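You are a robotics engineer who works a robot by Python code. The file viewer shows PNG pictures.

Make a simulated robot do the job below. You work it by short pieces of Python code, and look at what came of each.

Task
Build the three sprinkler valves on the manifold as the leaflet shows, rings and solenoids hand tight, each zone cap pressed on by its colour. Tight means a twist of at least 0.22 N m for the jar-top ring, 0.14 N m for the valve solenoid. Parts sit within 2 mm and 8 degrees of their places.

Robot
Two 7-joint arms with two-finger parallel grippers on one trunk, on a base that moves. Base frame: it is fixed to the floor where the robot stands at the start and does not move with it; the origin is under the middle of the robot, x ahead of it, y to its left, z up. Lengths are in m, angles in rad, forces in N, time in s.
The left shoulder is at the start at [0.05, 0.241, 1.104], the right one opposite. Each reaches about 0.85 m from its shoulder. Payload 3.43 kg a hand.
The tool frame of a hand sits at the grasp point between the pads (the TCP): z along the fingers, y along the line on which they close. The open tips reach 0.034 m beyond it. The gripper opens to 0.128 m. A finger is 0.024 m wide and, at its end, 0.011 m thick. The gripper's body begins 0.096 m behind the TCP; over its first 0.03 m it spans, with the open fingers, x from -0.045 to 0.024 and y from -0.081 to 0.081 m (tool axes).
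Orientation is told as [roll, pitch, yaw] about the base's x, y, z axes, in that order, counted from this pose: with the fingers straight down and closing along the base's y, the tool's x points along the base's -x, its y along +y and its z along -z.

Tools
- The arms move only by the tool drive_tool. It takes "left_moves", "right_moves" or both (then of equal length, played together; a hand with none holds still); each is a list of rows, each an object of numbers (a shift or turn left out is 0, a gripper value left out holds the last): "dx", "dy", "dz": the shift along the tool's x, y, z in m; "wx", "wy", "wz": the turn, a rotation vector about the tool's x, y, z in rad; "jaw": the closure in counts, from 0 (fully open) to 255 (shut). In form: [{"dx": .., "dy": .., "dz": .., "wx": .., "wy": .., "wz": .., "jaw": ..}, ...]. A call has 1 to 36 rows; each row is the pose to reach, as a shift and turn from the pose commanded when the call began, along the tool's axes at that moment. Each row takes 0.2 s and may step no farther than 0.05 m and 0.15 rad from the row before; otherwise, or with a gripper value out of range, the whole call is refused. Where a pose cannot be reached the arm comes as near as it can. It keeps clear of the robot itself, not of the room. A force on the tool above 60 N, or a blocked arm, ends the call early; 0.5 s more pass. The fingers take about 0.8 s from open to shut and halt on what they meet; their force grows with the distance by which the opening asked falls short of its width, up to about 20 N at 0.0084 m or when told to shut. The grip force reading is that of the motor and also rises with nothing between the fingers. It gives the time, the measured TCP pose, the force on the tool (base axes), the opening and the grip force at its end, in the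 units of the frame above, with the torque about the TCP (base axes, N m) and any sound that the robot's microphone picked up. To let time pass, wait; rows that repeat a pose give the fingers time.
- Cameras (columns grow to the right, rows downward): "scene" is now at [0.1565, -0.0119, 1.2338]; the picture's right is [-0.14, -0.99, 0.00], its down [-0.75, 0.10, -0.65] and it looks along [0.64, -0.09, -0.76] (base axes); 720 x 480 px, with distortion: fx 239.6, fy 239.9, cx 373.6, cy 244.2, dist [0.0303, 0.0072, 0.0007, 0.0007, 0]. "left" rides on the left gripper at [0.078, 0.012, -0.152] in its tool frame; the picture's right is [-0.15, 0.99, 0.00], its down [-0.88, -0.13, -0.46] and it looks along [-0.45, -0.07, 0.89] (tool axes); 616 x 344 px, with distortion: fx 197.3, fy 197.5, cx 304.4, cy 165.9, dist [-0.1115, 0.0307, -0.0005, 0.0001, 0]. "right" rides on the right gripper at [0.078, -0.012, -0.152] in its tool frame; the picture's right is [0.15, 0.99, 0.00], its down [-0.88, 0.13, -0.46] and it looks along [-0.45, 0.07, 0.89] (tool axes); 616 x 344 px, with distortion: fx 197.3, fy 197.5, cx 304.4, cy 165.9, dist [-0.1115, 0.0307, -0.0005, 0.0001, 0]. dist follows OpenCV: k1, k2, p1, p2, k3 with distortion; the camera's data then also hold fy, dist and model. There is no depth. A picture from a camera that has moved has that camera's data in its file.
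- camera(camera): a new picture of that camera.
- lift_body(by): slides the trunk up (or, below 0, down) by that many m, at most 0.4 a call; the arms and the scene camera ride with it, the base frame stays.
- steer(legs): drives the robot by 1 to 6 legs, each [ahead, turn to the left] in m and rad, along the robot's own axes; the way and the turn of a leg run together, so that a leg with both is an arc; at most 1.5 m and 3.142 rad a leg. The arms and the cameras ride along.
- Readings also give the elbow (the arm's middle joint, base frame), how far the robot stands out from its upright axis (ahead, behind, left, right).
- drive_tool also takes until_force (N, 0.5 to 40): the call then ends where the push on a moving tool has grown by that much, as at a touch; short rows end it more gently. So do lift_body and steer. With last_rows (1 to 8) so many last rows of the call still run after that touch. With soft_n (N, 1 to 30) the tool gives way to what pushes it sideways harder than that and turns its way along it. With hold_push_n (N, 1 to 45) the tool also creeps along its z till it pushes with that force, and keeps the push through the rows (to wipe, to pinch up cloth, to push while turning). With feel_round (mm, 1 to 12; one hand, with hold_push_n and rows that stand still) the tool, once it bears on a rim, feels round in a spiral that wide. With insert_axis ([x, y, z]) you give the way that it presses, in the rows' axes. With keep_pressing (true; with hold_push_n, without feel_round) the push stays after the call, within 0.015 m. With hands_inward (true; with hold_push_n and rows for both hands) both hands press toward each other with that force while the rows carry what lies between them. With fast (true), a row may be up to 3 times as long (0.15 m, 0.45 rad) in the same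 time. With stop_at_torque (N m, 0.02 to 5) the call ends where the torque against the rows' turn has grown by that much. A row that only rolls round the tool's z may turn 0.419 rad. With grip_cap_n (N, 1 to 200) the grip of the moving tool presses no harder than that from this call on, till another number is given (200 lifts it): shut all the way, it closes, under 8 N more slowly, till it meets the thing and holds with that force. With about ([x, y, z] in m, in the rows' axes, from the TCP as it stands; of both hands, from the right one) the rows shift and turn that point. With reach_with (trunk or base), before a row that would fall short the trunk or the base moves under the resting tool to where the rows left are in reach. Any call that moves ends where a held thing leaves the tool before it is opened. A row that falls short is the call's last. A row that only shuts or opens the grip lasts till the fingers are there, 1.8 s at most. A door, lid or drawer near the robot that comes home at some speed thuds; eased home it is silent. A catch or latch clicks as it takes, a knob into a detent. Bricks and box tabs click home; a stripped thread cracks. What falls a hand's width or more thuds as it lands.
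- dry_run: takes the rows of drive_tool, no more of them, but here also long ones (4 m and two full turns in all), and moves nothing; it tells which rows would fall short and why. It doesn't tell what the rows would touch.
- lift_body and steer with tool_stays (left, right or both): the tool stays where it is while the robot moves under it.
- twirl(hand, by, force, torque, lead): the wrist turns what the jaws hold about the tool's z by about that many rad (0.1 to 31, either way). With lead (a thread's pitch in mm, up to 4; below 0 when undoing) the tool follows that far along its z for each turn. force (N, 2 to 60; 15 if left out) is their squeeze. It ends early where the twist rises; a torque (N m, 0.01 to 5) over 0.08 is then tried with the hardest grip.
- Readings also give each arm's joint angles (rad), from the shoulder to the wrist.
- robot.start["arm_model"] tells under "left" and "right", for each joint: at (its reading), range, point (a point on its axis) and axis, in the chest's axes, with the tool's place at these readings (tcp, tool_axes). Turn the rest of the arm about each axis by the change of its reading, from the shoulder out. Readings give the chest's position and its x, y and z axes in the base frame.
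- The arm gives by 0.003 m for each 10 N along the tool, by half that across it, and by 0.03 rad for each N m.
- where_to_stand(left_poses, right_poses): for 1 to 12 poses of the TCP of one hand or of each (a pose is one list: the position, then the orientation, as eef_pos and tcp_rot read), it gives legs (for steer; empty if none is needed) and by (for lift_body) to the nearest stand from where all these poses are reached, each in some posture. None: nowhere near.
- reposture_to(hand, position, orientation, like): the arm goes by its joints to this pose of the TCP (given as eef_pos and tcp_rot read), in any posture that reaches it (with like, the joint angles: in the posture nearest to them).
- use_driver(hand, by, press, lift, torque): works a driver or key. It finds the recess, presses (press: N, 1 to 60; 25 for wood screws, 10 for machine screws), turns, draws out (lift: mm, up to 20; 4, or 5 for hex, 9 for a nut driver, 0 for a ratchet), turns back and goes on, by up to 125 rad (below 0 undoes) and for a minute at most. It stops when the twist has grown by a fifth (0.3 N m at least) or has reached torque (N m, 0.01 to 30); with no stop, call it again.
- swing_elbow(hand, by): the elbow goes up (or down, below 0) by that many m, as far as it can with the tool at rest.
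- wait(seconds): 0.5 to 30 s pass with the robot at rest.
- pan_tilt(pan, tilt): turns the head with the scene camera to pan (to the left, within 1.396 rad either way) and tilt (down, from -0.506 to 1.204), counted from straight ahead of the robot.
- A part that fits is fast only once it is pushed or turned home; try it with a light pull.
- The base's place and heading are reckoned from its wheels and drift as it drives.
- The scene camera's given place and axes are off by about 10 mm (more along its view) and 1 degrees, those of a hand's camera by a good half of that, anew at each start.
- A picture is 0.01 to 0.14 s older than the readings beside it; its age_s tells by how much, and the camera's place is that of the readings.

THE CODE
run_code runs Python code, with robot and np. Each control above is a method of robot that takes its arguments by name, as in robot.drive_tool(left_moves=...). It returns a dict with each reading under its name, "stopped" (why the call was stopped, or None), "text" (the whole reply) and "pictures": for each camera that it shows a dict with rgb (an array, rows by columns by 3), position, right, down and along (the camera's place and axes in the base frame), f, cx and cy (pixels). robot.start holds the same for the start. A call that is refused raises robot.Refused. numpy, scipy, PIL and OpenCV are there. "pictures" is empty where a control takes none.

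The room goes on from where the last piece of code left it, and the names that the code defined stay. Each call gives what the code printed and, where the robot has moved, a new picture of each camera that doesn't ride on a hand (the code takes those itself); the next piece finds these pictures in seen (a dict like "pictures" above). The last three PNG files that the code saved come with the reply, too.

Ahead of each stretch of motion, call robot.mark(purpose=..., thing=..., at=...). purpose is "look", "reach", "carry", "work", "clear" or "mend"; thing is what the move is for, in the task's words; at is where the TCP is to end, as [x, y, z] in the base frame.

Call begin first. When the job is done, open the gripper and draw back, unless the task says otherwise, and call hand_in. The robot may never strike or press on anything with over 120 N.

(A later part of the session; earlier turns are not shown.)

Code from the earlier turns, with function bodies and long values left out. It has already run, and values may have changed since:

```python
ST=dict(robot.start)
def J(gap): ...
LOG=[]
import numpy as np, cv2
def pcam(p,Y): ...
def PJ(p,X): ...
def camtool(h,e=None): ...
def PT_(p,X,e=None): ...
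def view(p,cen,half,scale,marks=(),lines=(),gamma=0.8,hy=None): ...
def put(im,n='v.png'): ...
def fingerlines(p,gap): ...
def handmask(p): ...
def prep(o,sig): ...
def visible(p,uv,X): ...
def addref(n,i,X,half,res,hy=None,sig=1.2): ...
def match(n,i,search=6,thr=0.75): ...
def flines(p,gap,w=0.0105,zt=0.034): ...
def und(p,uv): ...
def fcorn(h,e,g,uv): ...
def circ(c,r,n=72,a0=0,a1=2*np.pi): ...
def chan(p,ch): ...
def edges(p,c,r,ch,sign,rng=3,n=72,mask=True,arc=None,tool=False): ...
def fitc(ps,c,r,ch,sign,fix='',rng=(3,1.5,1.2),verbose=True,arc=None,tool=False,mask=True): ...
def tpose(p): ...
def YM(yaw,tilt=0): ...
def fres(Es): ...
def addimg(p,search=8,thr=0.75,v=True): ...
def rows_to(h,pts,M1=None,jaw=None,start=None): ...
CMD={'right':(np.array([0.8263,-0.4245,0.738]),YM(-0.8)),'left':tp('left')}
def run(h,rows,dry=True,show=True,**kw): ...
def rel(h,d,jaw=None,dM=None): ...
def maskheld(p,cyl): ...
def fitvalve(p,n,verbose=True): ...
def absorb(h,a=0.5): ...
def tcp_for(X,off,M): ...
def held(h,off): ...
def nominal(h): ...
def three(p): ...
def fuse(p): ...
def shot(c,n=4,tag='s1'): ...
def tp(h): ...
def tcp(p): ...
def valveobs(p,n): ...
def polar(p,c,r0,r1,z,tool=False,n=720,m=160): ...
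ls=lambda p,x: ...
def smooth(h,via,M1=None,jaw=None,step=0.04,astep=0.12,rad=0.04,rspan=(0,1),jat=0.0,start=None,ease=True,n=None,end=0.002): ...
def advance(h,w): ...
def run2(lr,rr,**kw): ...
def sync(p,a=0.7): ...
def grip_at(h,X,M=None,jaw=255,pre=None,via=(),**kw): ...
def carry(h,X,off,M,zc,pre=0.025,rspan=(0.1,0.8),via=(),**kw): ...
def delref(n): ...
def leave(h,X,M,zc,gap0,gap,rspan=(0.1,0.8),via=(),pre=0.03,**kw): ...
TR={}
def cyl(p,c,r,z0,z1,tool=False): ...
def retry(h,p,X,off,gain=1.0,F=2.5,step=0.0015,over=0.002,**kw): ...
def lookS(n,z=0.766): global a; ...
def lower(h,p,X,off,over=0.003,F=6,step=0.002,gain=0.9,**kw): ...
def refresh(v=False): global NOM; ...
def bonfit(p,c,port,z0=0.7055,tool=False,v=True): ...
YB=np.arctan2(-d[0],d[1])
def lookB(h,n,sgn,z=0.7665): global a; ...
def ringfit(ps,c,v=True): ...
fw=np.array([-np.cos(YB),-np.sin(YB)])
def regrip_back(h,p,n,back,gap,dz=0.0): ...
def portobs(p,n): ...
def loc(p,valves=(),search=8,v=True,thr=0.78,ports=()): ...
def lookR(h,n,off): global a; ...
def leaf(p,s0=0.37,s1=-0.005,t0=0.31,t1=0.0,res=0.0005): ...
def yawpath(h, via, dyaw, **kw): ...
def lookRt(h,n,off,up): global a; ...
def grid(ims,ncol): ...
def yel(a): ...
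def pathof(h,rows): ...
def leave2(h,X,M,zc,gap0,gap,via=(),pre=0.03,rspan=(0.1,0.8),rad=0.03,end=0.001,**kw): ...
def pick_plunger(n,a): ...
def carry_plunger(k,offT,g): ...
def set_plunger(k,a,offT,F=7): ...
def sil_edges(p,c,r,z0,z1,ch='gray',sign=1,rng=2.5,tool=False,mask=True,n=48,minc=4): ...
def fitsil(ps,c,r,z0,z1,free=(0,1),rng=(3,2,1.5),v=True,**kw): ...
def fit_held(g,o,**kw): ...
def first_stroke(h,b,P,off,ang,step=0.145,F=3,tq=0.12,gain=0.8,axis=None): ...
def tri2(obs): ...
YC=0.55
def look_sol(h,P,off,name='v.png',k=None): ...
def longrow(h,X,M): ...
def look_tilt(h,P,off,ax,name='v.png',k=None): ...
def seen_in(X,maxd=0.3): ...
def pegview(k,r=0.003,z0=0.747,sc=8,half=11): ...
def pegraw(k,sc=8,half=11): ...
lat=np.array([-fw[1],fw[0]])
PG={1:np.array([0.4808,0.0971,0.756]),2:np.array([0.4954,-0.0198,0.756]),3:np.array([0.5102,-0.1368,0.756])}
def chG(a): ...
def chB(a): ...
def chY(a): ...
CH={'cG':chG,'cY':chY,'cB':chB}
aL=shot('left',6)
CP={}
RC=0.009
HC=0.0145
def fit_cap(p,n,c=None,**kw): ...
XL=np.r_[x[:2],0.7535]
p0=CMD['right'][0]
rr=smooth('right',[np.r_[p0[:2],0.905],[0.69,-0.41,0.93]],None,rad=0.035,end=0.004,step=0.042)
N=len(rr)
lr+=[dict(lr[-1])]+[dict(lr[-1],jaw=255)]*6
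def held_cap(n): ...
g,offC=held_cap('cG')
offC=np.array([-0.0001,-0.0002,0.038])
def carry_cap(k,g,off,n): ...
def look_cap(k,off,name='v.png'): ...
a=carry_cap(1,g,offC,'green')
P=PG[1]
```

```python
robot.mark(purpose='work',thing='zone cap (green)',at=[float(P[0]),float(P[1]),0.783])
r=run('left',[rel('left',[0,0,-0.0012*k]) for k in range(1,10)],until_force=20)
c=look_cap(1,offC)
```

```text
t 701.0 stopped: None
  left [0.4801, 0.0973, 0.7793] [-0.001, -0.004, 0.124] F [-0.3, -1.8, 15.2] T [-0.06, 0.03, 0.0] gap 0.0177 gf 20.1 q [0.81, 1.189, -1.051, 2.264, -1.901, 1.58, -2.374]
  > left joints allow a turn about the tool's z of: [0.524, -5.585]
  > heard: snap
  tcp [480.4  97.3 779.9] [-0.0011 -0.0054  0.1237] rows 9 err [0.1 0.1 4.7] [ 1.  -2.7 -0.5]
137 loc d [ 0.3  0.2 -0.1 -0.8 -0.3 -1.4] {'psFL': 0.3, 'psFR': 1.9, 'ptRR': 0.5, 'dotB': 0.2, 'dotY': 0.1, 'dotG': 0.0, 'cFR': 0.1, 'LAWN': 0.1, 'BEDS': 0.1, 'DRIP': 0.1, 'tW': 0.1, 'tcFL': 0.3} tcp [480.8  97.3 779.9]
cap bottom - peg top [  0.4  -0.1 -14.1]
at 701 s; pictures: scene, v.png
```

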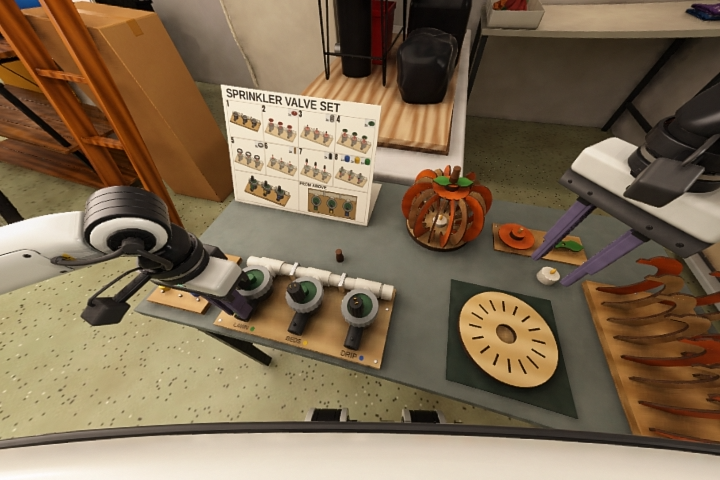

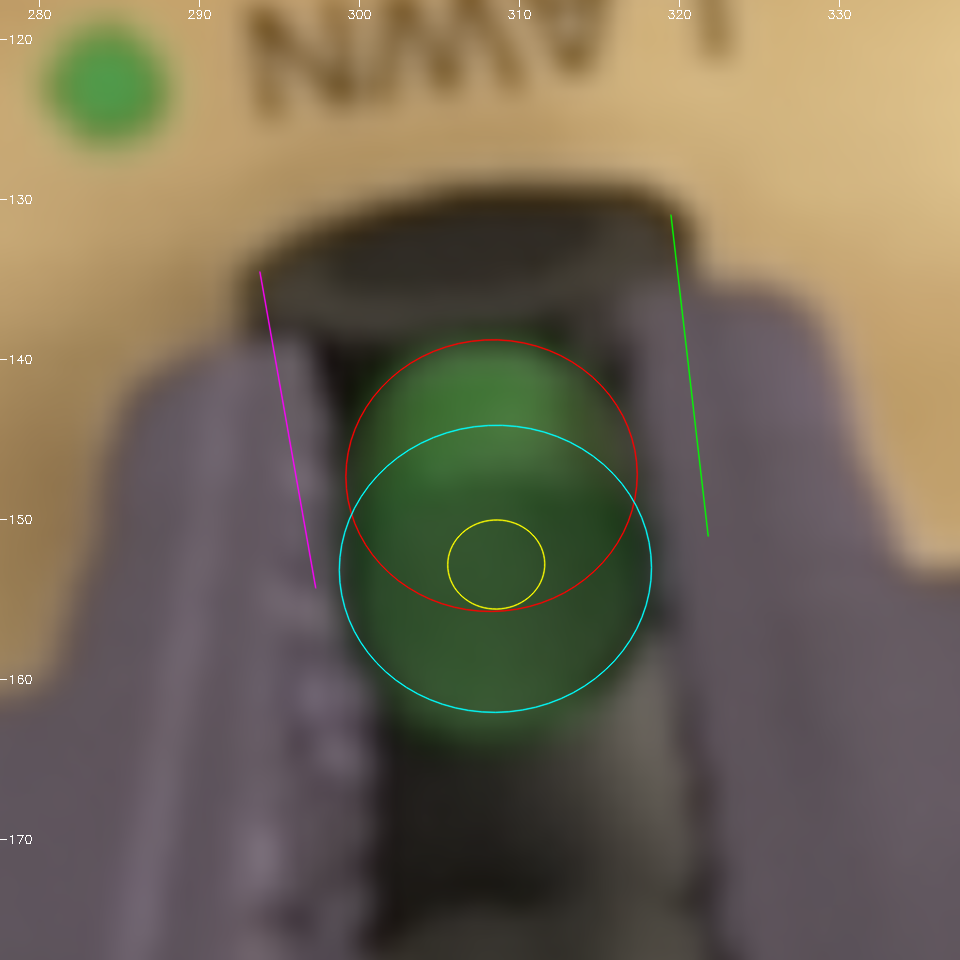

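```python
def tug(F=3.0):
    f0=ST['left_force'][2]; up=0.0003*(f0+F)
    rows=[rel('left',[0,0,up*s]) for s in(0.45,0.8,1,1,1)]
    return run('left',rows)
r=tug()
```

```text
t 702.0 stopped: None
  left [0.4801, 0.0973, 0.7791] [-0.001, -0.004, 0.124] F [2.7, 1.3, 0.2] T [-0.01, -0.08, 0.0] gap 0.0176 gf 19.6 q [0.812, 1.189, -1.051, 2.267, -1.901, 1.581, -2.368]
  > left joints allow a turn about the tool's z of: [0.524, -5.585]
  tcp [480.4  97.3 779.3] [-0.0013 -0.0056  0.1252] rows 5 err [ 0.   0.2 -1.3] [ 0.8 -2.9  1.1]
at 702 s; pictures: scene
```

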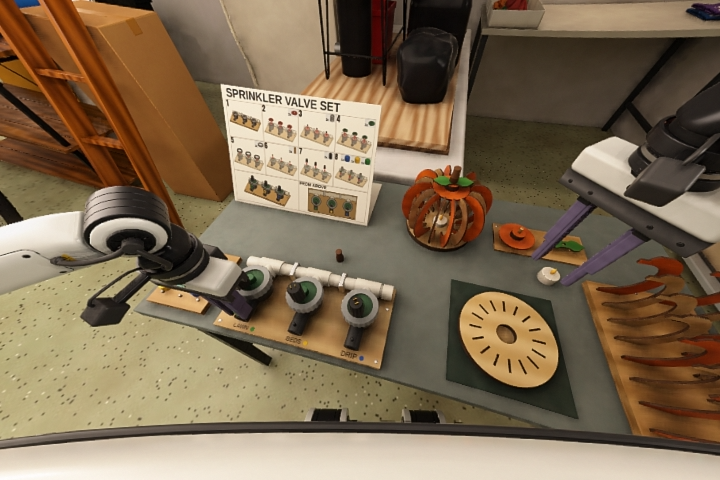

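```python
r=run('left',[rel('left',[0,0,z]) for z in(0.0007,0.0014,0.0014,0.0014)])
```

```text
t 702.9 stopped: None
  left [0.4801, 0.0973, 0.7791] [-0.003, -0.005, 0.126] F [3.8, 0.3, -2.4] T [0.01, -0.05, 0.0] gap 0.0176 gf 20.0 q [0.812, 1.189, -1.051, 2.267, -1.901, 1.581, -2.367]
  > left joints allow a turn about the tool's z of: [0.524, -5.585]
  tcp [480.4  97.4 779.3] [-0.0018 -0.0055  0.1268] rows 4 err [ 0.   0.2 -2.8] [ 0.3 -2.9  2.6]
at 703 s; pictures: scene
```

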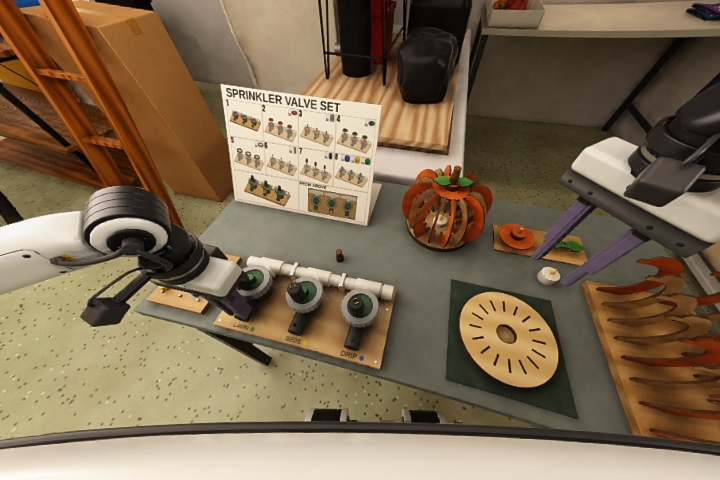

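```python
pin,res=tri2([(LOG[38],399.3,147.5),(LOG[40],408.7,156.5),(aL,334.5,66.3)]); print(pin.round(4),res)
d=pin[:2]-TR['cY'][:2]
for yw in(0.45,0.55,0.65): print(yw,(1000*d@[-np.sin(yw),np.cos(yw)]).round(1),(1000*d@[np.cos(yw),np.sin(yw)]).round(1))
def goto_cap(n,k,yaw,name):
    p0=CMD['left'][0]; X=np.r_[TR[n][:2],0.776]
    via=[np.r_[p0[:2],0.828]]
    if k>1: via+=[np.r_[PG[1][:2]+0.012*fw[:2]+[0,0.03],0.83]]
    via+=[np.r_[X[:2]-[0,0.025],0.815],np.r_[X[:2],0.795],X]
    rows=[rel('left',[0,0,-0.002],J(0.030))]+smooth('left',via,YM(yaw),rad=0.03,end=0.001,rspan=(0.25,0.7),jaw=J(0.032),jat=0.3)
    print((pathof('left',rows)*1000).round(0).tolist())
    robot.mark(purpose='reach',thing='zone cap (%s)'%name,at=np.r_[X[:2],0.7535].tolist())
    r=run('left',rows)
    a=shot('left',6); loc(a); x=fit_cap(a,n)
    put(view(a,(308,172),308,2,hy=172),'l.png')
    put(view(a,(308,140),30,16,lines=cyl(a,x,x[2],x[3],x[4])),'v.png')
    return a,x
a,x=goto_cap('cY',1,0.55,'yellow')
```

```text
[0.463  0.3078 0.719 ] [array([-0.2,  0.1]), array([-0.,  0.]), array([ 0. , -0.3])]
0.45 4.1 -11.3
0.55 5.3 -10.8
0.65 6.3 -10.2
[[480.0, 97.0, 780.0], [480.0, 97.0, 797.0], [480.0, 111.0, 824.0], [479.0, 146.0, 825.0], [478.0, 178.0, 822.0], [477.0, 210.0, 820.0], [476.0, 242.0, 818.0], [475.0, 278.0, 813.0], [475.0, 303.0, 799.0], [475.0, 308.0, 787.0], [475.0, 309.0, 780.0], [475.0, 309.0, 777.0], [475.0, 309.0, 776.0]]
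t 705.7 stopped: None
  left [0.4735, 0.3101, 0.7765] [0.005, 0.004, 0.551] F [-0.2, 0.3, 0.5] T [-0.04, 0.01, -0.02] gap 0.0316 gf 0.1 q [0.782, 1.388, -0.956, 1.7, -1.724, 1.429, -2.665]
  > left joints allow a turn about the tool's z of: [0.349, -5.585]
  tcp [473.5 310.5 775.6] [0.0043 0.0031 0.5515] rows 13 err [-1.5  1.5 -0.4] [2.  4.8 1.4]
138 loc d [ 0.2  0.   0.2  0.2 -0.  -0.9] {'psFL': 0.6, 'psRL': 0.2, 'dotG': 0.1, 'LAWN': 0.2, 'tcFL': 0.2} tcp [473.7 310.5 775.8]
cyl [474.56 308.32   9.64 716.54 729.73] n [47] med 0.34
at 706 s; pictures: scene, l.png, v.png
```

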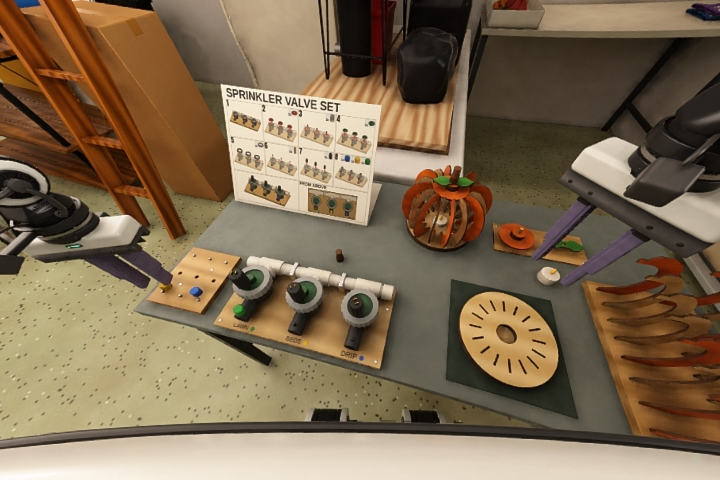

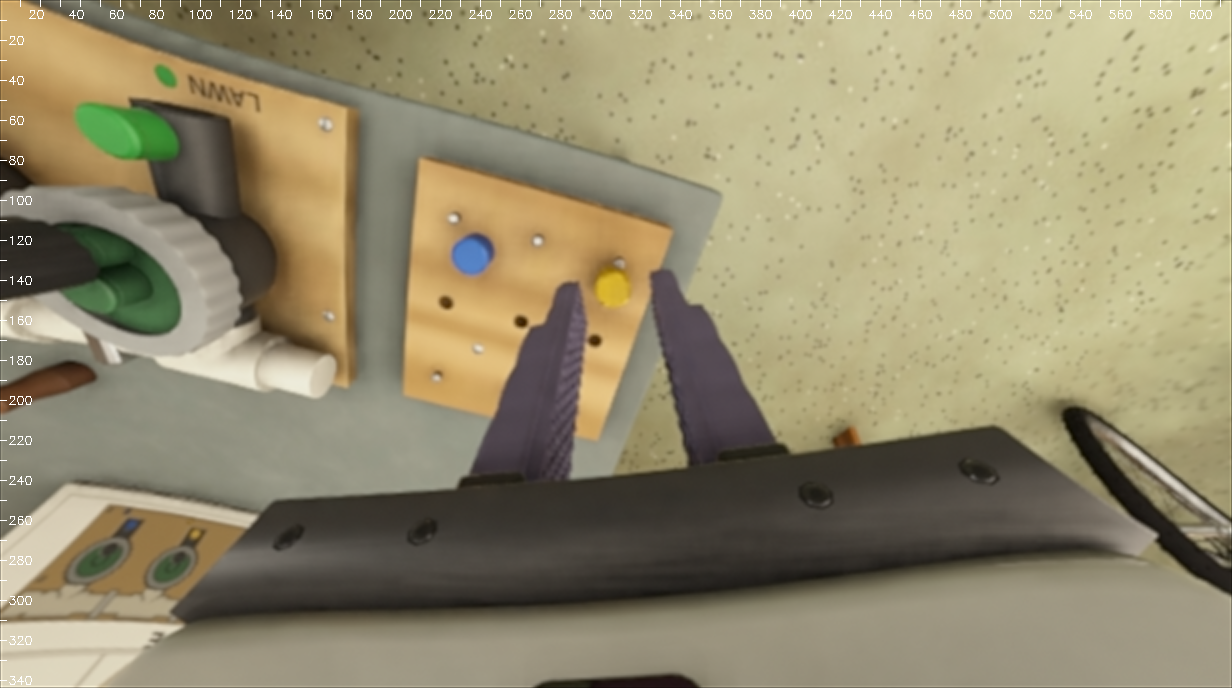

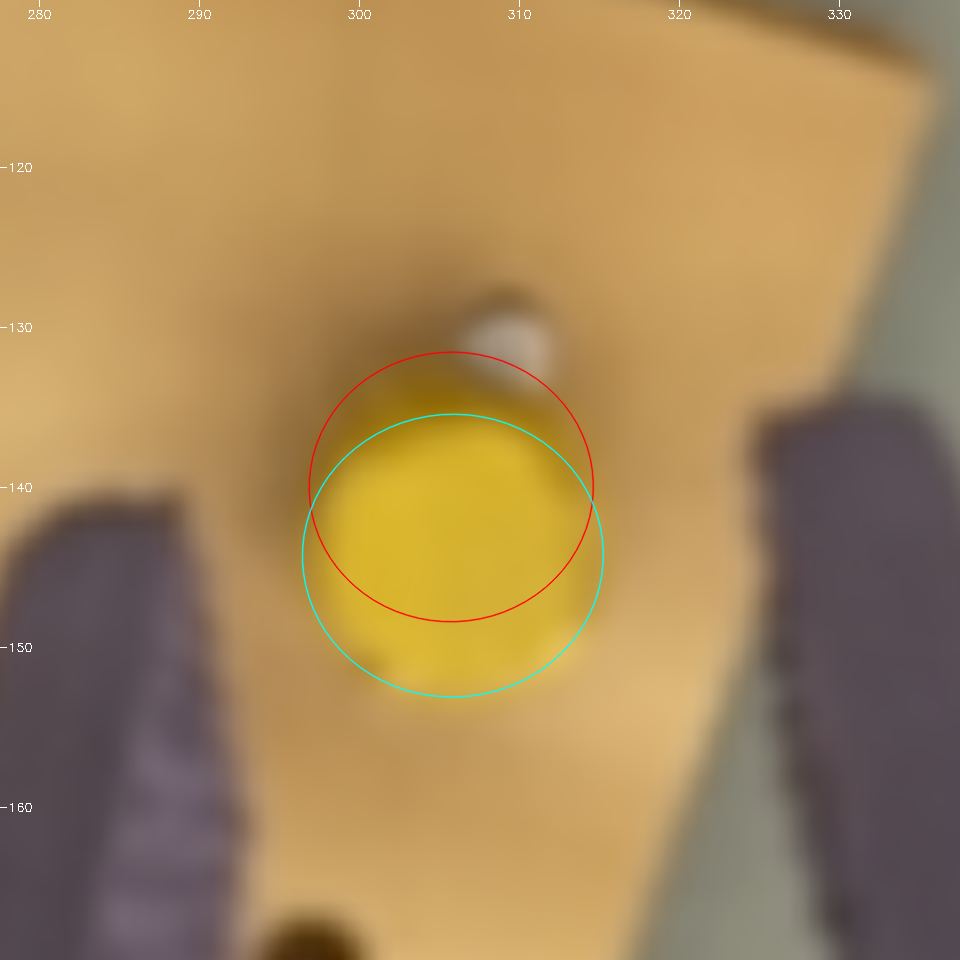

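```python
xg=fitsil([a],PG[1],0.0087,0.746,0.7605,free=(3,4),ch=chG,sign=-1,rng=(4,3,2))
put(view(a,PJ(a,PG[1]),40,10,lines=cyl(a,xg,xg[2],xg[3],xg[4])),'w.png')
sync(a,0.9); XL=np.r_[(x[:2]+TR['cY'][:2])/2,0.7548]
robot.mark(purpose='reach',thing='zone cap (yellow)',at=XL.tolist())
r=grip_at('left',XL,YM(0.55))
g,offC=held_cap('cY'); print(offC)
```

```text
cyl [480.8   97.1    8.7  745.03 760.53] n [89] med 0.16
t 707.1 stopped: None
  left [0.4749, 0.3093, 0.7539] [0.003, 0.002, 0.551] F [0.3, 0.2, 0.8] T [-0.04, -0.01, -0.01] gap 0.0184 gf 19.8 q [0.752, 1.365, -0.976, 1.681, -1.749, 1.382, -2.66]
  > left joints allow a turn about the tool's z of: [0.349, -5.585]
  tcp [475.1 308.7 753.7] [0.0039 0.0021 0.5513] rows 4 err [ 0.4  0.1 -1.1] [2.3 3.8 1.3]
139 loc d [ 0.1 -0.2  0.7  0.3  0.2 -0.5] {'psFL': 1.0, 'dotG': 0.2, 'LAWN': 0.4, 'tcFL': 0.1} tcp [475.2 308.5 754.3]
expected bottom in tool [-0.11  0.43 38.51]
cyl [ 0.92 -0.23  9.64 37.77 24.58] n [47] med 0.35
[ 0.0009 -0.0002  0.0385]
at 707 s; pictures: scene, w.png, v.png
```

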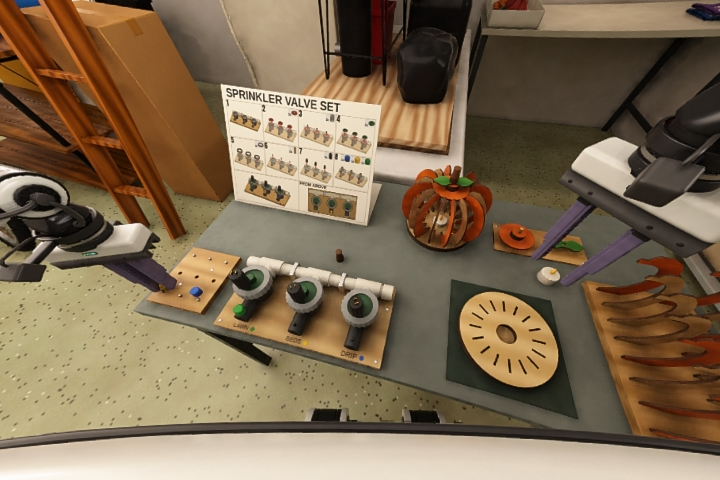

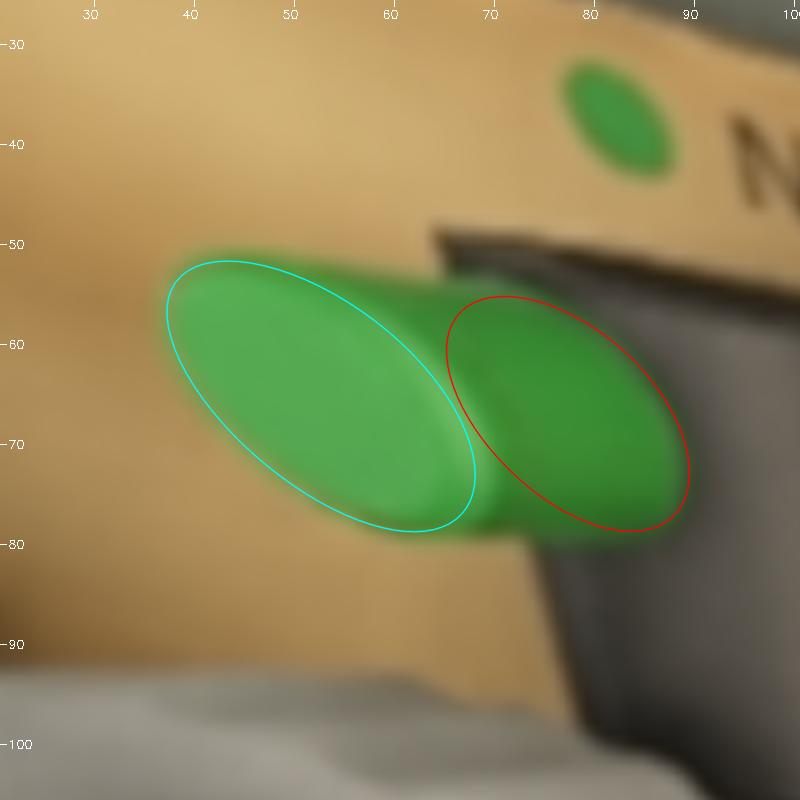

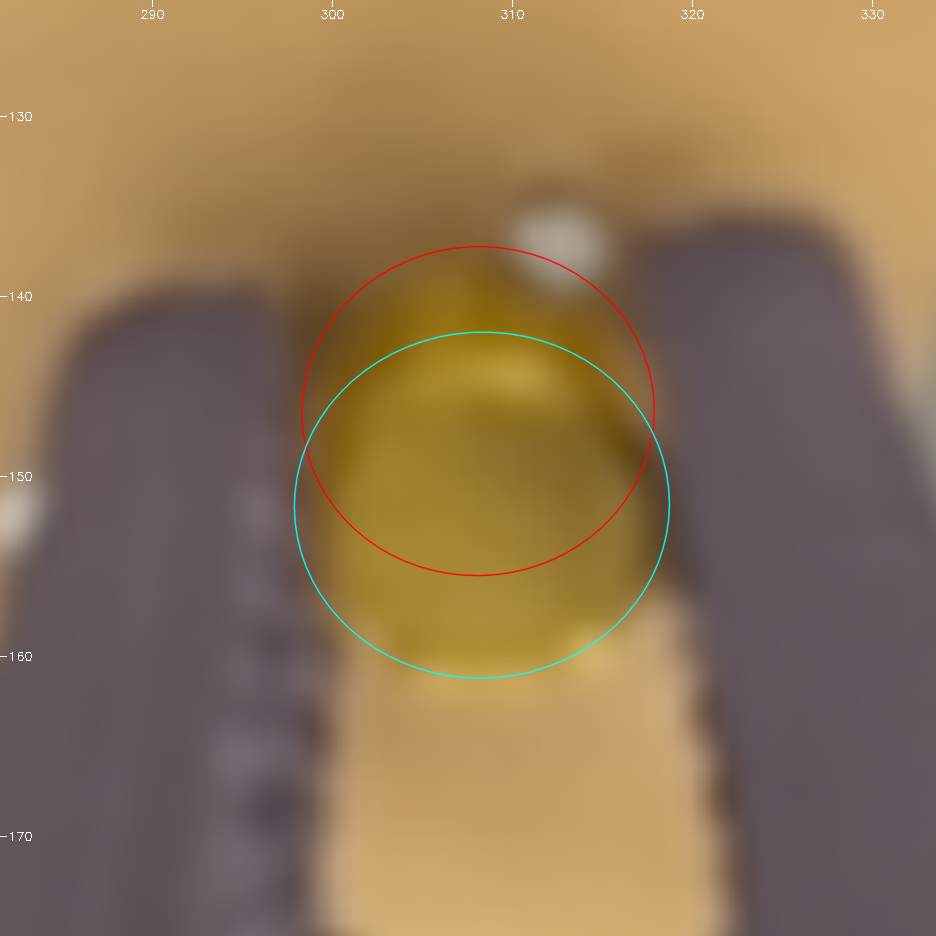

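```python
offC=np.array([0.0005,-0.0002,0.0383])
a=carry_cap(2,g,offC,'yellow')
def chY2(a): a=a.astype(float); return a[...,0]+a[...,1]-2*a[...,2]
xh=fitsil([a],offC,0.009,offC[2],offC[2]-0.014,free=(0,1,2),ch=chY2,sign=-1,tool=True,mask=False)
```

```text
[[475.0, 309.0, 770.0], [475.0, 297.0, 802.0], [473.0, 260.0, 812.0], [472.0, 221.0, 818.0], [470.0, 182.0, 824.0], [470.0, 142.0, 828.0], [474.0, 103.0, 828.0], [477.0, 63.0, 828.0], [482.0, 24.0, 827.0], [491.0, -7.0, 821.0], [495.0, -18.0, 810.0], [496.0, -20.0, 803.0], [496.0, -20.0, 800.0], [496.0, -20.0, 798.0]]
t 710.2 stopped: None
  left [0.4972, -0.0185, 0.7975] [-0.002, 0.002, 0.128] F [-0.5, 0.0, -0.5] T [-0.02, 0.0, 0.01] gap 0.0183 gf 19.9 q [1.028, 0.82, -1.265, 2.334, -1.906, 1.742, -1.939]
  > left joints allow a turn about the tool's z of: [1.047, -5.061]
  tcp [497.9 -18.9 797.4] [-0.0006  0.0013  0.1284] rows 14 err [ 2.   0.6 -0.9] [-0.7  1.2  4.2]
140 loc d [ 0.5  0.  -0.1 -0.2 -0.1 -0.4] {'psFL': 0.0, 'psFR': 0.5, 'ptRR': 0.5, 'pmRR': 0.4, 'disc0': 0.1, 'disc1': 0.2, 'disc2': 0.1, 'disc3': 0.1, 'dotB': 0.1, 'dotY': 0.0, 'dotG': 0.2, 'cFR': 0.1, 'LAWN': 0.1, 'BEDS': 0.1, 'DRIP': 0.1, 'tW': 0.3} tcp [498.5 -19.  797.2]
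cap bottom - peg top [2.5 0.5 2.9]
cyl [ 0.27 -0.06  9.03 38.3  24.3 ] n [56] med 0.34
at 710 s; pictures: scene, v.png
```

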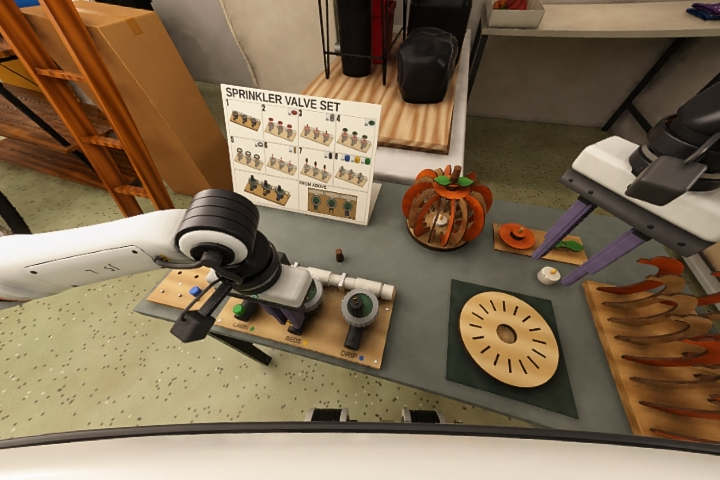

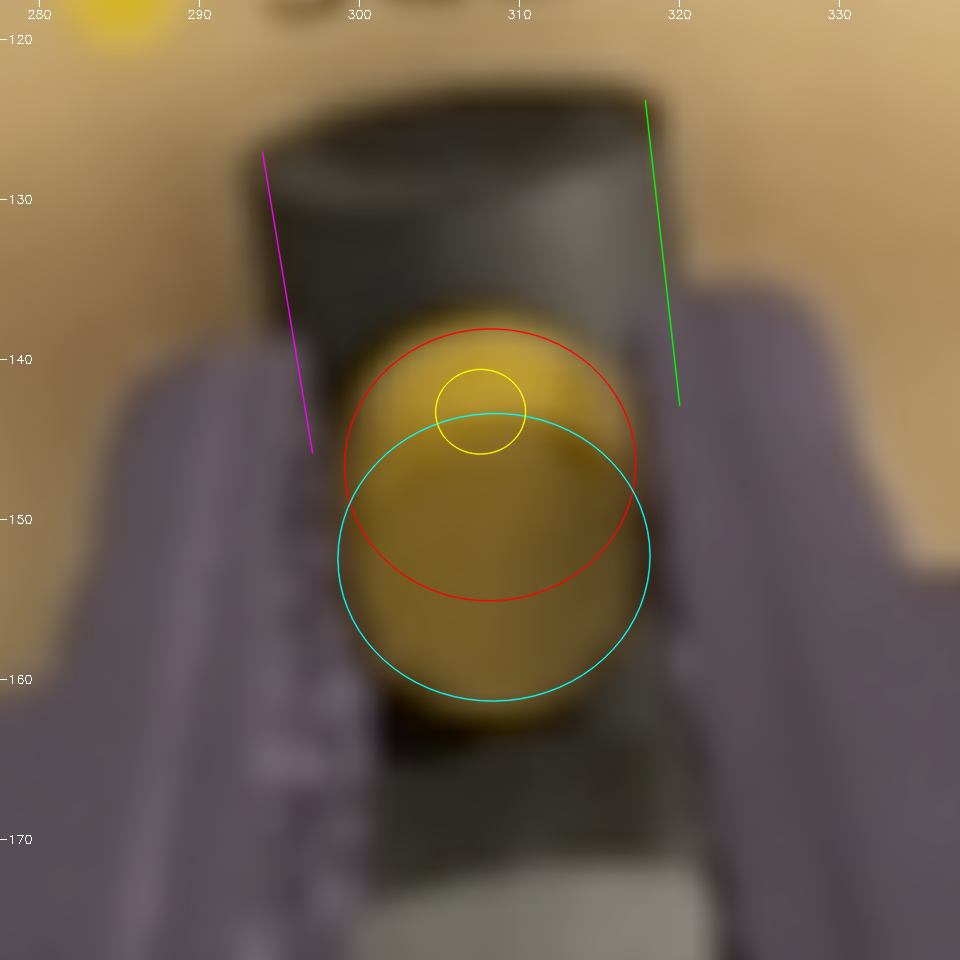

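```python
offC=np.array([0.0004,-0.0002,0.0383]); P=PG[2]
def lower_cap(a,P,off,gain=0.9,depth=0.0105,F=5):
    t,M=tcp(a); d=np.array(P)-(t+M@off); H=-d[2]+depth; e=gain*d[:2]; print('shift',(d*1000).round(1))
    zs=[0.0003,0.001]+list(np.arange(0.003,H,0.002))+[H]
    return run('left',[rel('left',[*e,-z]) for z in zs],until_force=F)
robot.mark(purpose='carry',thing='zone cap (yellow)',at=[float(P[0]),float(P[1]),0.785])
r=lower_cap(a,P,offC)
b=look_cap(2,offC)
```

```text
shift [-2.6 -0.6 -2.9]
t 712.5 stopped: stopped in row 9 (left hand): the force on the tool changed by as much as was asked; the commanded pose now lies on the row's line, as far along as the tool got
  left [0.495, -0.0198, 0.787] [0.002, -0.004, 0.128] F [2.2, 1.9, 0.9] T [0.03, -0.07, 0.01] gap 0.0183 gf 20.2 q [1.004, 0.826, -1.286, 2.34, -1.948, 1.721, -1.937]
  > left joints allow a turn about the tool's z of: [1.047, -5.061]
  > stopped in row 9 (left hand): the force on the tool changed by as much as was asked; the commanded pose now lies on the row's line, as far along as the tool got
  tcp [494.5 -20.1 786.8] [ 0.0005 -0.0037  0.1288] rows 9 err [0. 0. 0.] [0. 0. 0.]
141 loc d [ 0.5  0.1 -0.5 -0.6  0.8 -1.3] {'psFL': 0.2, 'psFR': 0.3, 'ptRR': 0.5, 'pmRR': 0.5, 'disc0': 0.1, 'disc1': 0.1, 'disc2': 0.2, 'dotB': 0.1, 'dotY': 0.0, 'dotG': 0.1, 'cFR': 0.1, 'LAWN': 0.1, 'BEDS': 0.1, 'DRIP': 0.1, 'tW': 0.2} tcp [494.8 -20.2 786.2]
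cap bottom - peg top [-0.8 -0.6 -8.1]
at 713 s; pictures: scene, v.png
```

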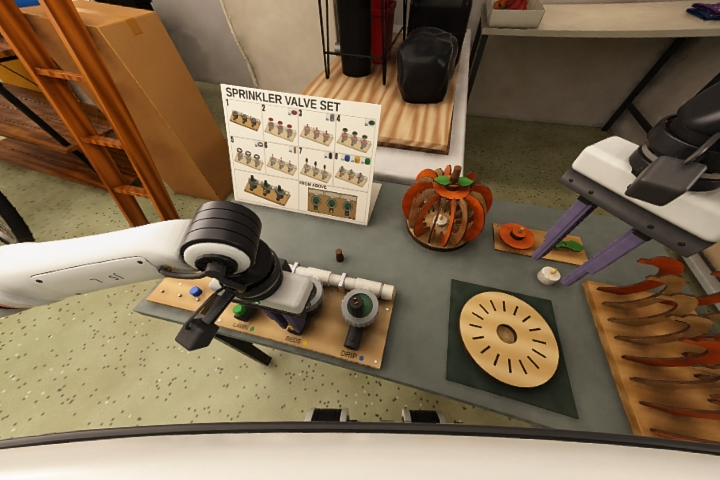

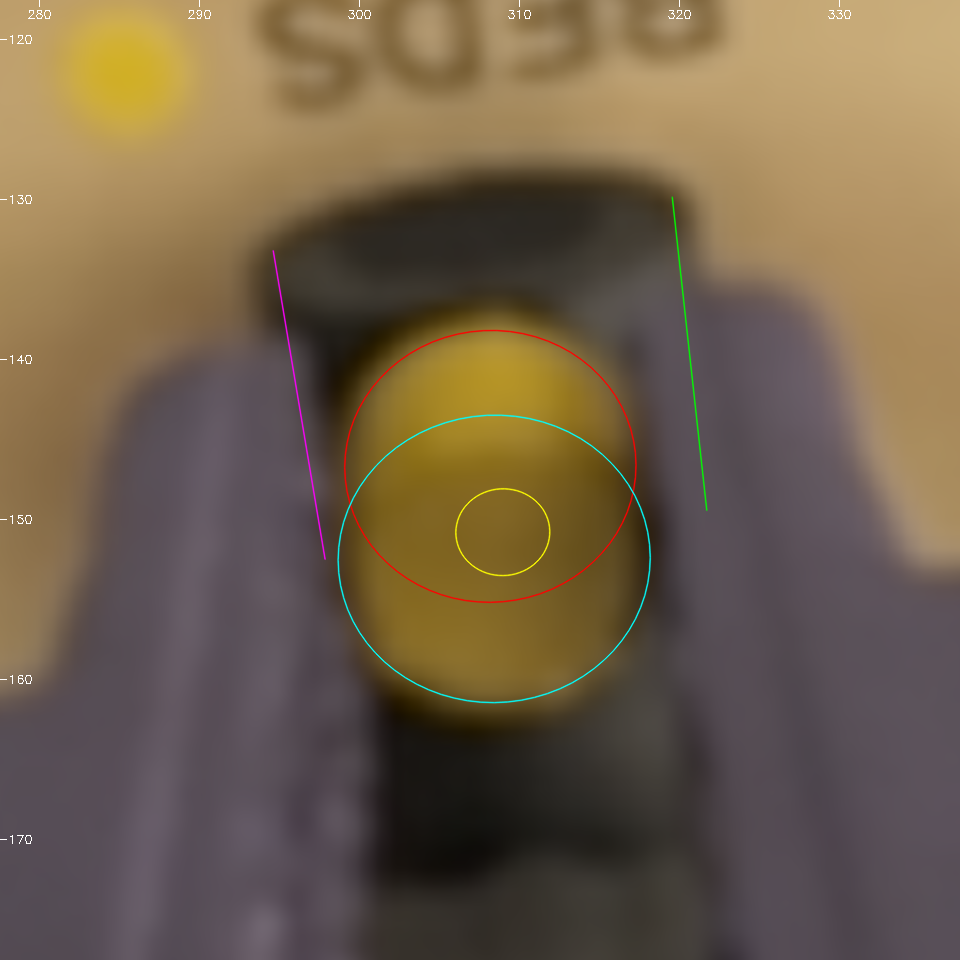

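```python
def press_cap(k,b,off,name,depth=0.0088):
    P=PG[k]; t,M=tcp(b); e=0.7*(P-(t+M@off))[:2]
    robot.mark(purpose='work',thing='zone cap (%s)'%name,at=[float(P[0]),float(P[1]),0.783])
    r=run('left',[rel('left',[*e,-depth*j/7]) for j in range(1,8)],until_force=20)
    c=look_cap(k,off)
    if 'snap' in r['text']:
        z0=tp('left')[0][2]; up=z0-CMD['left'][0][2]+0.0022
        r2=run('left',[rel('left',[0,0,up*s]) for s in(0.45,0.8,1,1,1)])
        print('rise under pull mm',round(1000*(tp('left')[0][2]-z0),1))
    return r,c
r,c=press_cap(2,b,offC,'yellow')
```

```text
t 714.3 stopped: None
  left [0.495, -0.0191, 0.783] [0.002, -0.006, 0.128] F [0.0, 1.8, 12.3] T [0.07, -0.02, 0.03] gap 0.0181 gf 19.6 q [0.997, 0.827, -1.293, 2.335, -1.96, 1.714, -1.944]
  > left joints allow a turn about the tool's z of: [1.047, -5.061]
  > heard: snap
  tcp [494.8 -19.2 783. ] [ 0.0013 -0.005   0.128 ] rows 7 err [-0.2  0.5  5. ] [ 0.9 -1.2 -0.8]
142 loc d [ 0.4 -0.5 -0.5 -0.8  0.8 -0.4] {'psFL': 0.2, 'psFR': 0.7, 'ptRR': 0.5, 'pmRR': 0.4, 'disc0': 0.3, 'disc1': 0.3, 'disc2': 0.1, 'dotB': 0.1, 'dotY': 0.1, 'dotG': 0.2, 'cFR': 0.4, 'LAWN': 0.2, 'BEDS': 0.1, 'DRIP': 0.3, 'tW': 0.2} tcp [495.1 -19.9 782.4]
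cap bottom - peg top [ -0.5  -0.3 -11.9]
t 715.3 stopped: None
  left [0.4943, -0.0216, 0.7853] [0.0, -0.002, 0.131] F [1.7, 2.4, -0.2] T [0.08, -0.06, 0.0] gap 0.0178 gf 20.0 q [1.002, 0.824, -1.29, 2.339, -1.95, 1.721, -1.937]
  > left joints allow a turn about the tool's z of: [1.047, -5.061]
  > heard: pop
  tcp [494.5 -20.6 785.5] [ 0.     -0.001   0.1294] rows 5 err [-0.5 -0.9  0.3] [-0.8  2.6  0.6]
rise under pull mm 2.5
at 715 s; pictures: scene, v.png
```

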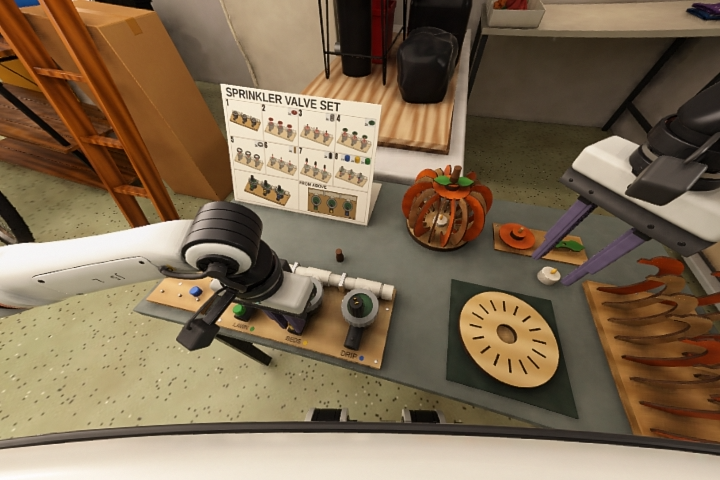

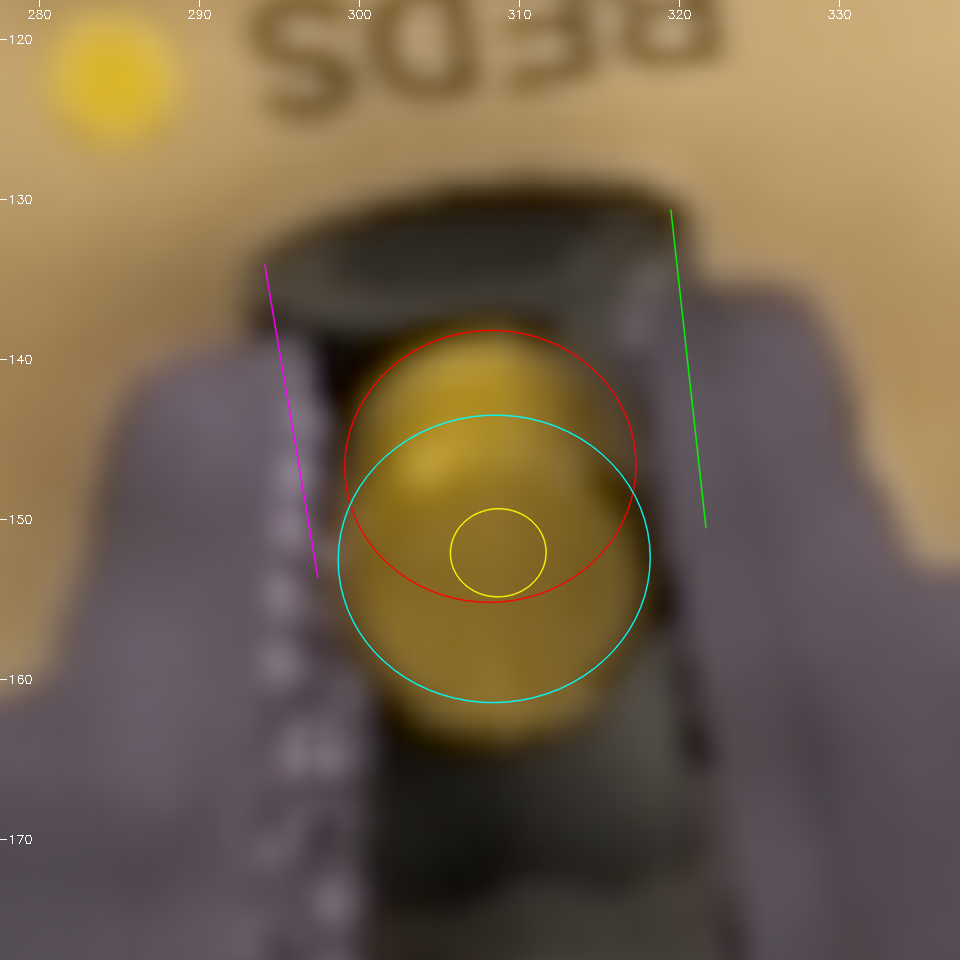

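```python
robot.mark(purpose='mend',thing='zone cap (yellow)',at=[float(P[0]),float(P[1]),0.796])
r=run('left',[rel('left',[0.0002,0.0004,z]) for z in(0.003,0.007,0.0105,0.0115)])
a=look_cap(2,offC)
xh=fitsil([a],offC,0.00903,offC[2],offC[2]-0.014,free=(0,1),ch=chY2,sign=-1,tool=True,mask=False)
put(grid([view(LOG[i],(308,150),20,12,gamma=0.7) for i in (140,141,142,a['id'])],4),'w.png')
for i in (140,141,142,a['id']):
    col=chY2(LOG[i]['rgb'])[128:172,307:310].mean(1); h=col[8:36].max()
    up=np.interp(0.5*(col[10:14].max()+col[0:4].mean()),col[2:13],np.arange(130,141)); seg=col[28:42][::-1]
    dn=np.interp(0.5*(col[26:30].mean()+col[40:44].mean()),seg,np.arange(156,170)[::-1]); print(i,round(up,2),round(dn,2))
```

```text
t 716.4 stopped: None
  left [0.4932, -0.0192, 0.7971] [-0.002, 0.0, 0.127] F [0.4, 0.2, -0.4] T [0.01, -0.03, -0.03] gap 0.0178 gf 19.5 q [1.025, 0.826, -1.267, 2.346, -1.909, 1.738, -1.936]
  > left joints allow a turn about the tool's z of: [1.047, -5.061]
  tcp [494.4 -19.7 796.9] [-0.0018  0.0005  0.127 ] rows 4 err [-0.9 -0.4  0.3] [-2.9  3.8 -1.8]
143 loc d [ 0.9  0.4 -0.3  0.4  0.2 -0.2] {'psFL': 0.1, 'psFR': 0.3, 'ptRR': 0.4, 'pmRR': 0.3, 'disc0': 0.1, 'disc1': 0.1, 'disc2': 0.0, 'disc3': 0.1, 'dotB': 0.1, 'dotY': 0.1, 'dotG': 0.2, 'cFR': 0.3, 'LAWN': 0.1, 'BEDS': 0.0, 'DRIP': 0.1, 'tW': 0.2} tcp [495.2 -19.3 796.6]
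cap bottom - peg top [-0.5  0.2  2.3]
cyl [-0.65 -0.41  9.03 38.3  24.3 ] n [53] med 0.29
140 137.91 162.1
141 138.0 161.76
142 139.01 163.41
143 138.82 163.34
at 716 s; pictures: scene, v.png, w.png
```

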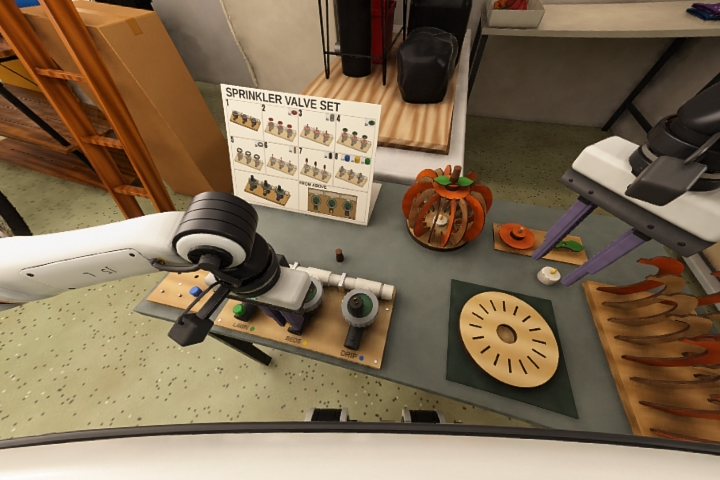

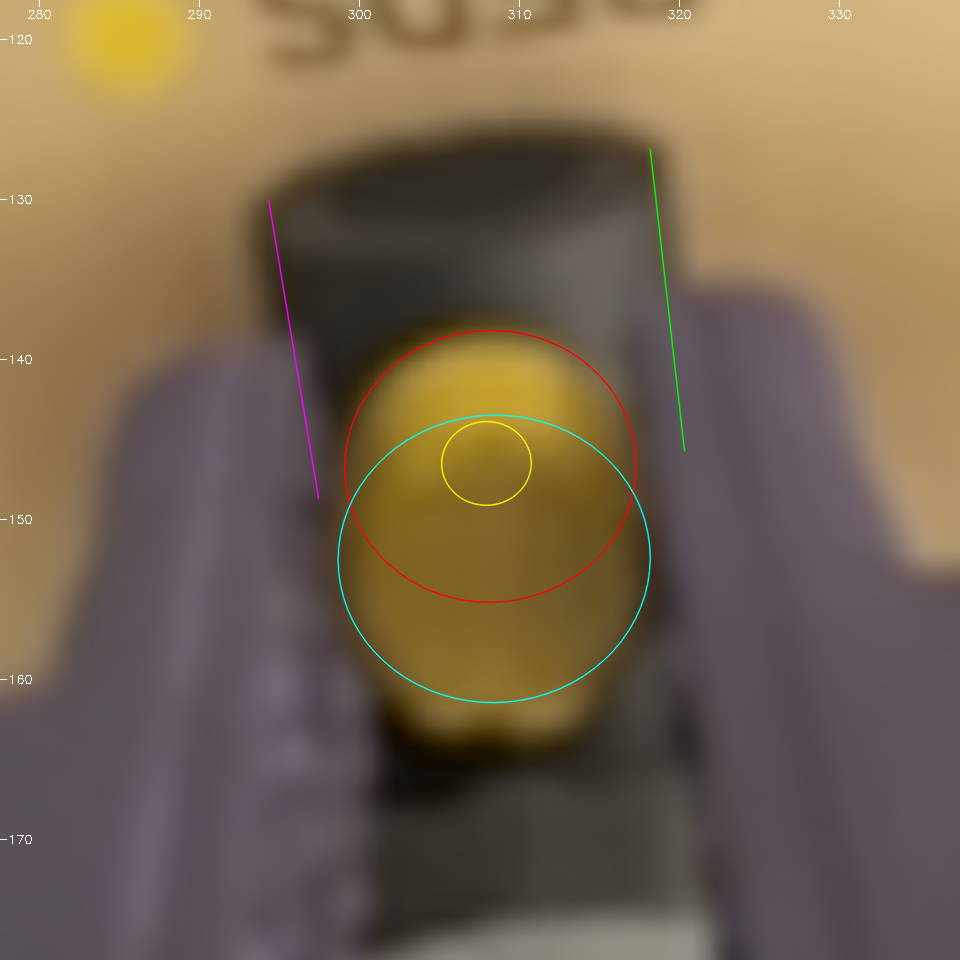

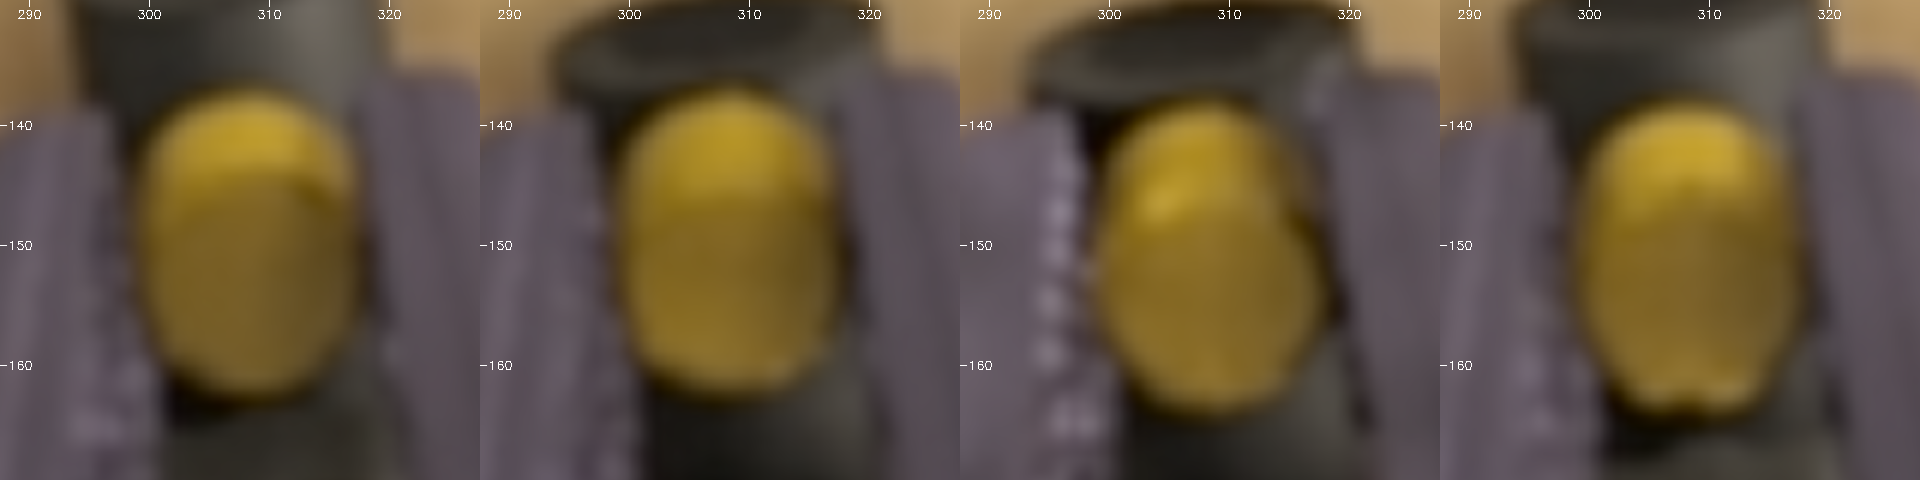

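```python
offC=np.array([-0.0002,-0.0003,0.0374])
robot.mark(purpose='mend',thing='zone cap (yellow)',at=[float(P[0]),float(P[1]),0.782])
r=lower_cap(a,P,offC)
b=look_cap(2,offC); t,M=tcp(b); d=t+M@offC-P
if d[2]<-0.006:
    e=-0.7*d[:2]
    r=run('left',[rel('left',[*e,-0.0098*j/8]) for j in range(1,9)],until_force=20)
    c=look_cap(2,offC)
```

```text
shift [-0.1 -0.2 -3.2]
t 718.4 stopped: None
  left [0.4944, -0.0205, 0.7826] [-0.002, 0.002, 0.127] F [-1.7, -2.0, 3.4] T [-0.02, 0.05, 0.03] gap 0.0178 gf 20.0 q [1.0, 0.826, -1.292, 2.33, -1.95, 1.716, -1.948]
  > left joints allow a turn about the tool's z of: [1.047, -5.061]
  tcp [494.4 -20.  783.8] [-0.0007  0.0024  0.127 ] rows 9 err [-0.8 -0.5  0.8] [-2.   5.9 -1.8]
144 loc d [ 1.   0.2 -0.4 -0.2 -1.1 -0.3] {'psFL': 0.3, 'psFR': 0.5, 'ptRR': 0.5, 'pmRR': 0.4, 'disc0': 0.1, 'disc1': 0.1, 'disc2': 0.1, 'dotB': 0.1, 'dotY': 0.0, 'dotG': 0.1, 'cFR': 0.2, 'LAWN': 0.1, 'BEDS': 0.1, 'DRIP': 0.1, 'tW': 0.2} tcp [495.6 -19.9 783.5]
cap bottom - peg top [ 0.4 -0.4 -9.9]
t 720.4 stopped: None
  left [0.4962, -0.0201, 0.7788] [0.001, -0.005, 0.128] F [-1.1, 2.2, 14.0] T [0.02, 0.03, 0.04] gap 0.018 gf 19.8 q [0.991, 0.827, -1.299, 2.33, -1.97, 1.707, -1.948]
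  > left joints allow a turn about the tool's z of: [1.047, -5.061]
  > heard: snap
  tcp [495.7 -20.  779.3] [ 0.0009 -0.0045  0.1278] rows 8 err [ 0.8 -0.8  6.1] [ 0.5 -0.8 -1. ]
145 loc d [-0.1  0.2  0.  -0.2  0.2 -0.4] {'psFL': 0.3, 'psFR': 0.8, 'ptRR': 0.6, 'pmRR': 0.4, 'disc0': 0.2, 'disc1': 0.2, 'dotB': 0.1, 'dotY': 0.0, 'dotG': 0.1, 'cFR': 0.2, 'LAWN': 0.1, 'BEDS': 0.1, 'DRIP': 0.1, 'tW': 0.1} tcp [495.6 -19.8 779.2]
cap bottom - peg top [  0.6  -0.3 -14.2]
at 720 s; pictures: scene, v.png
```

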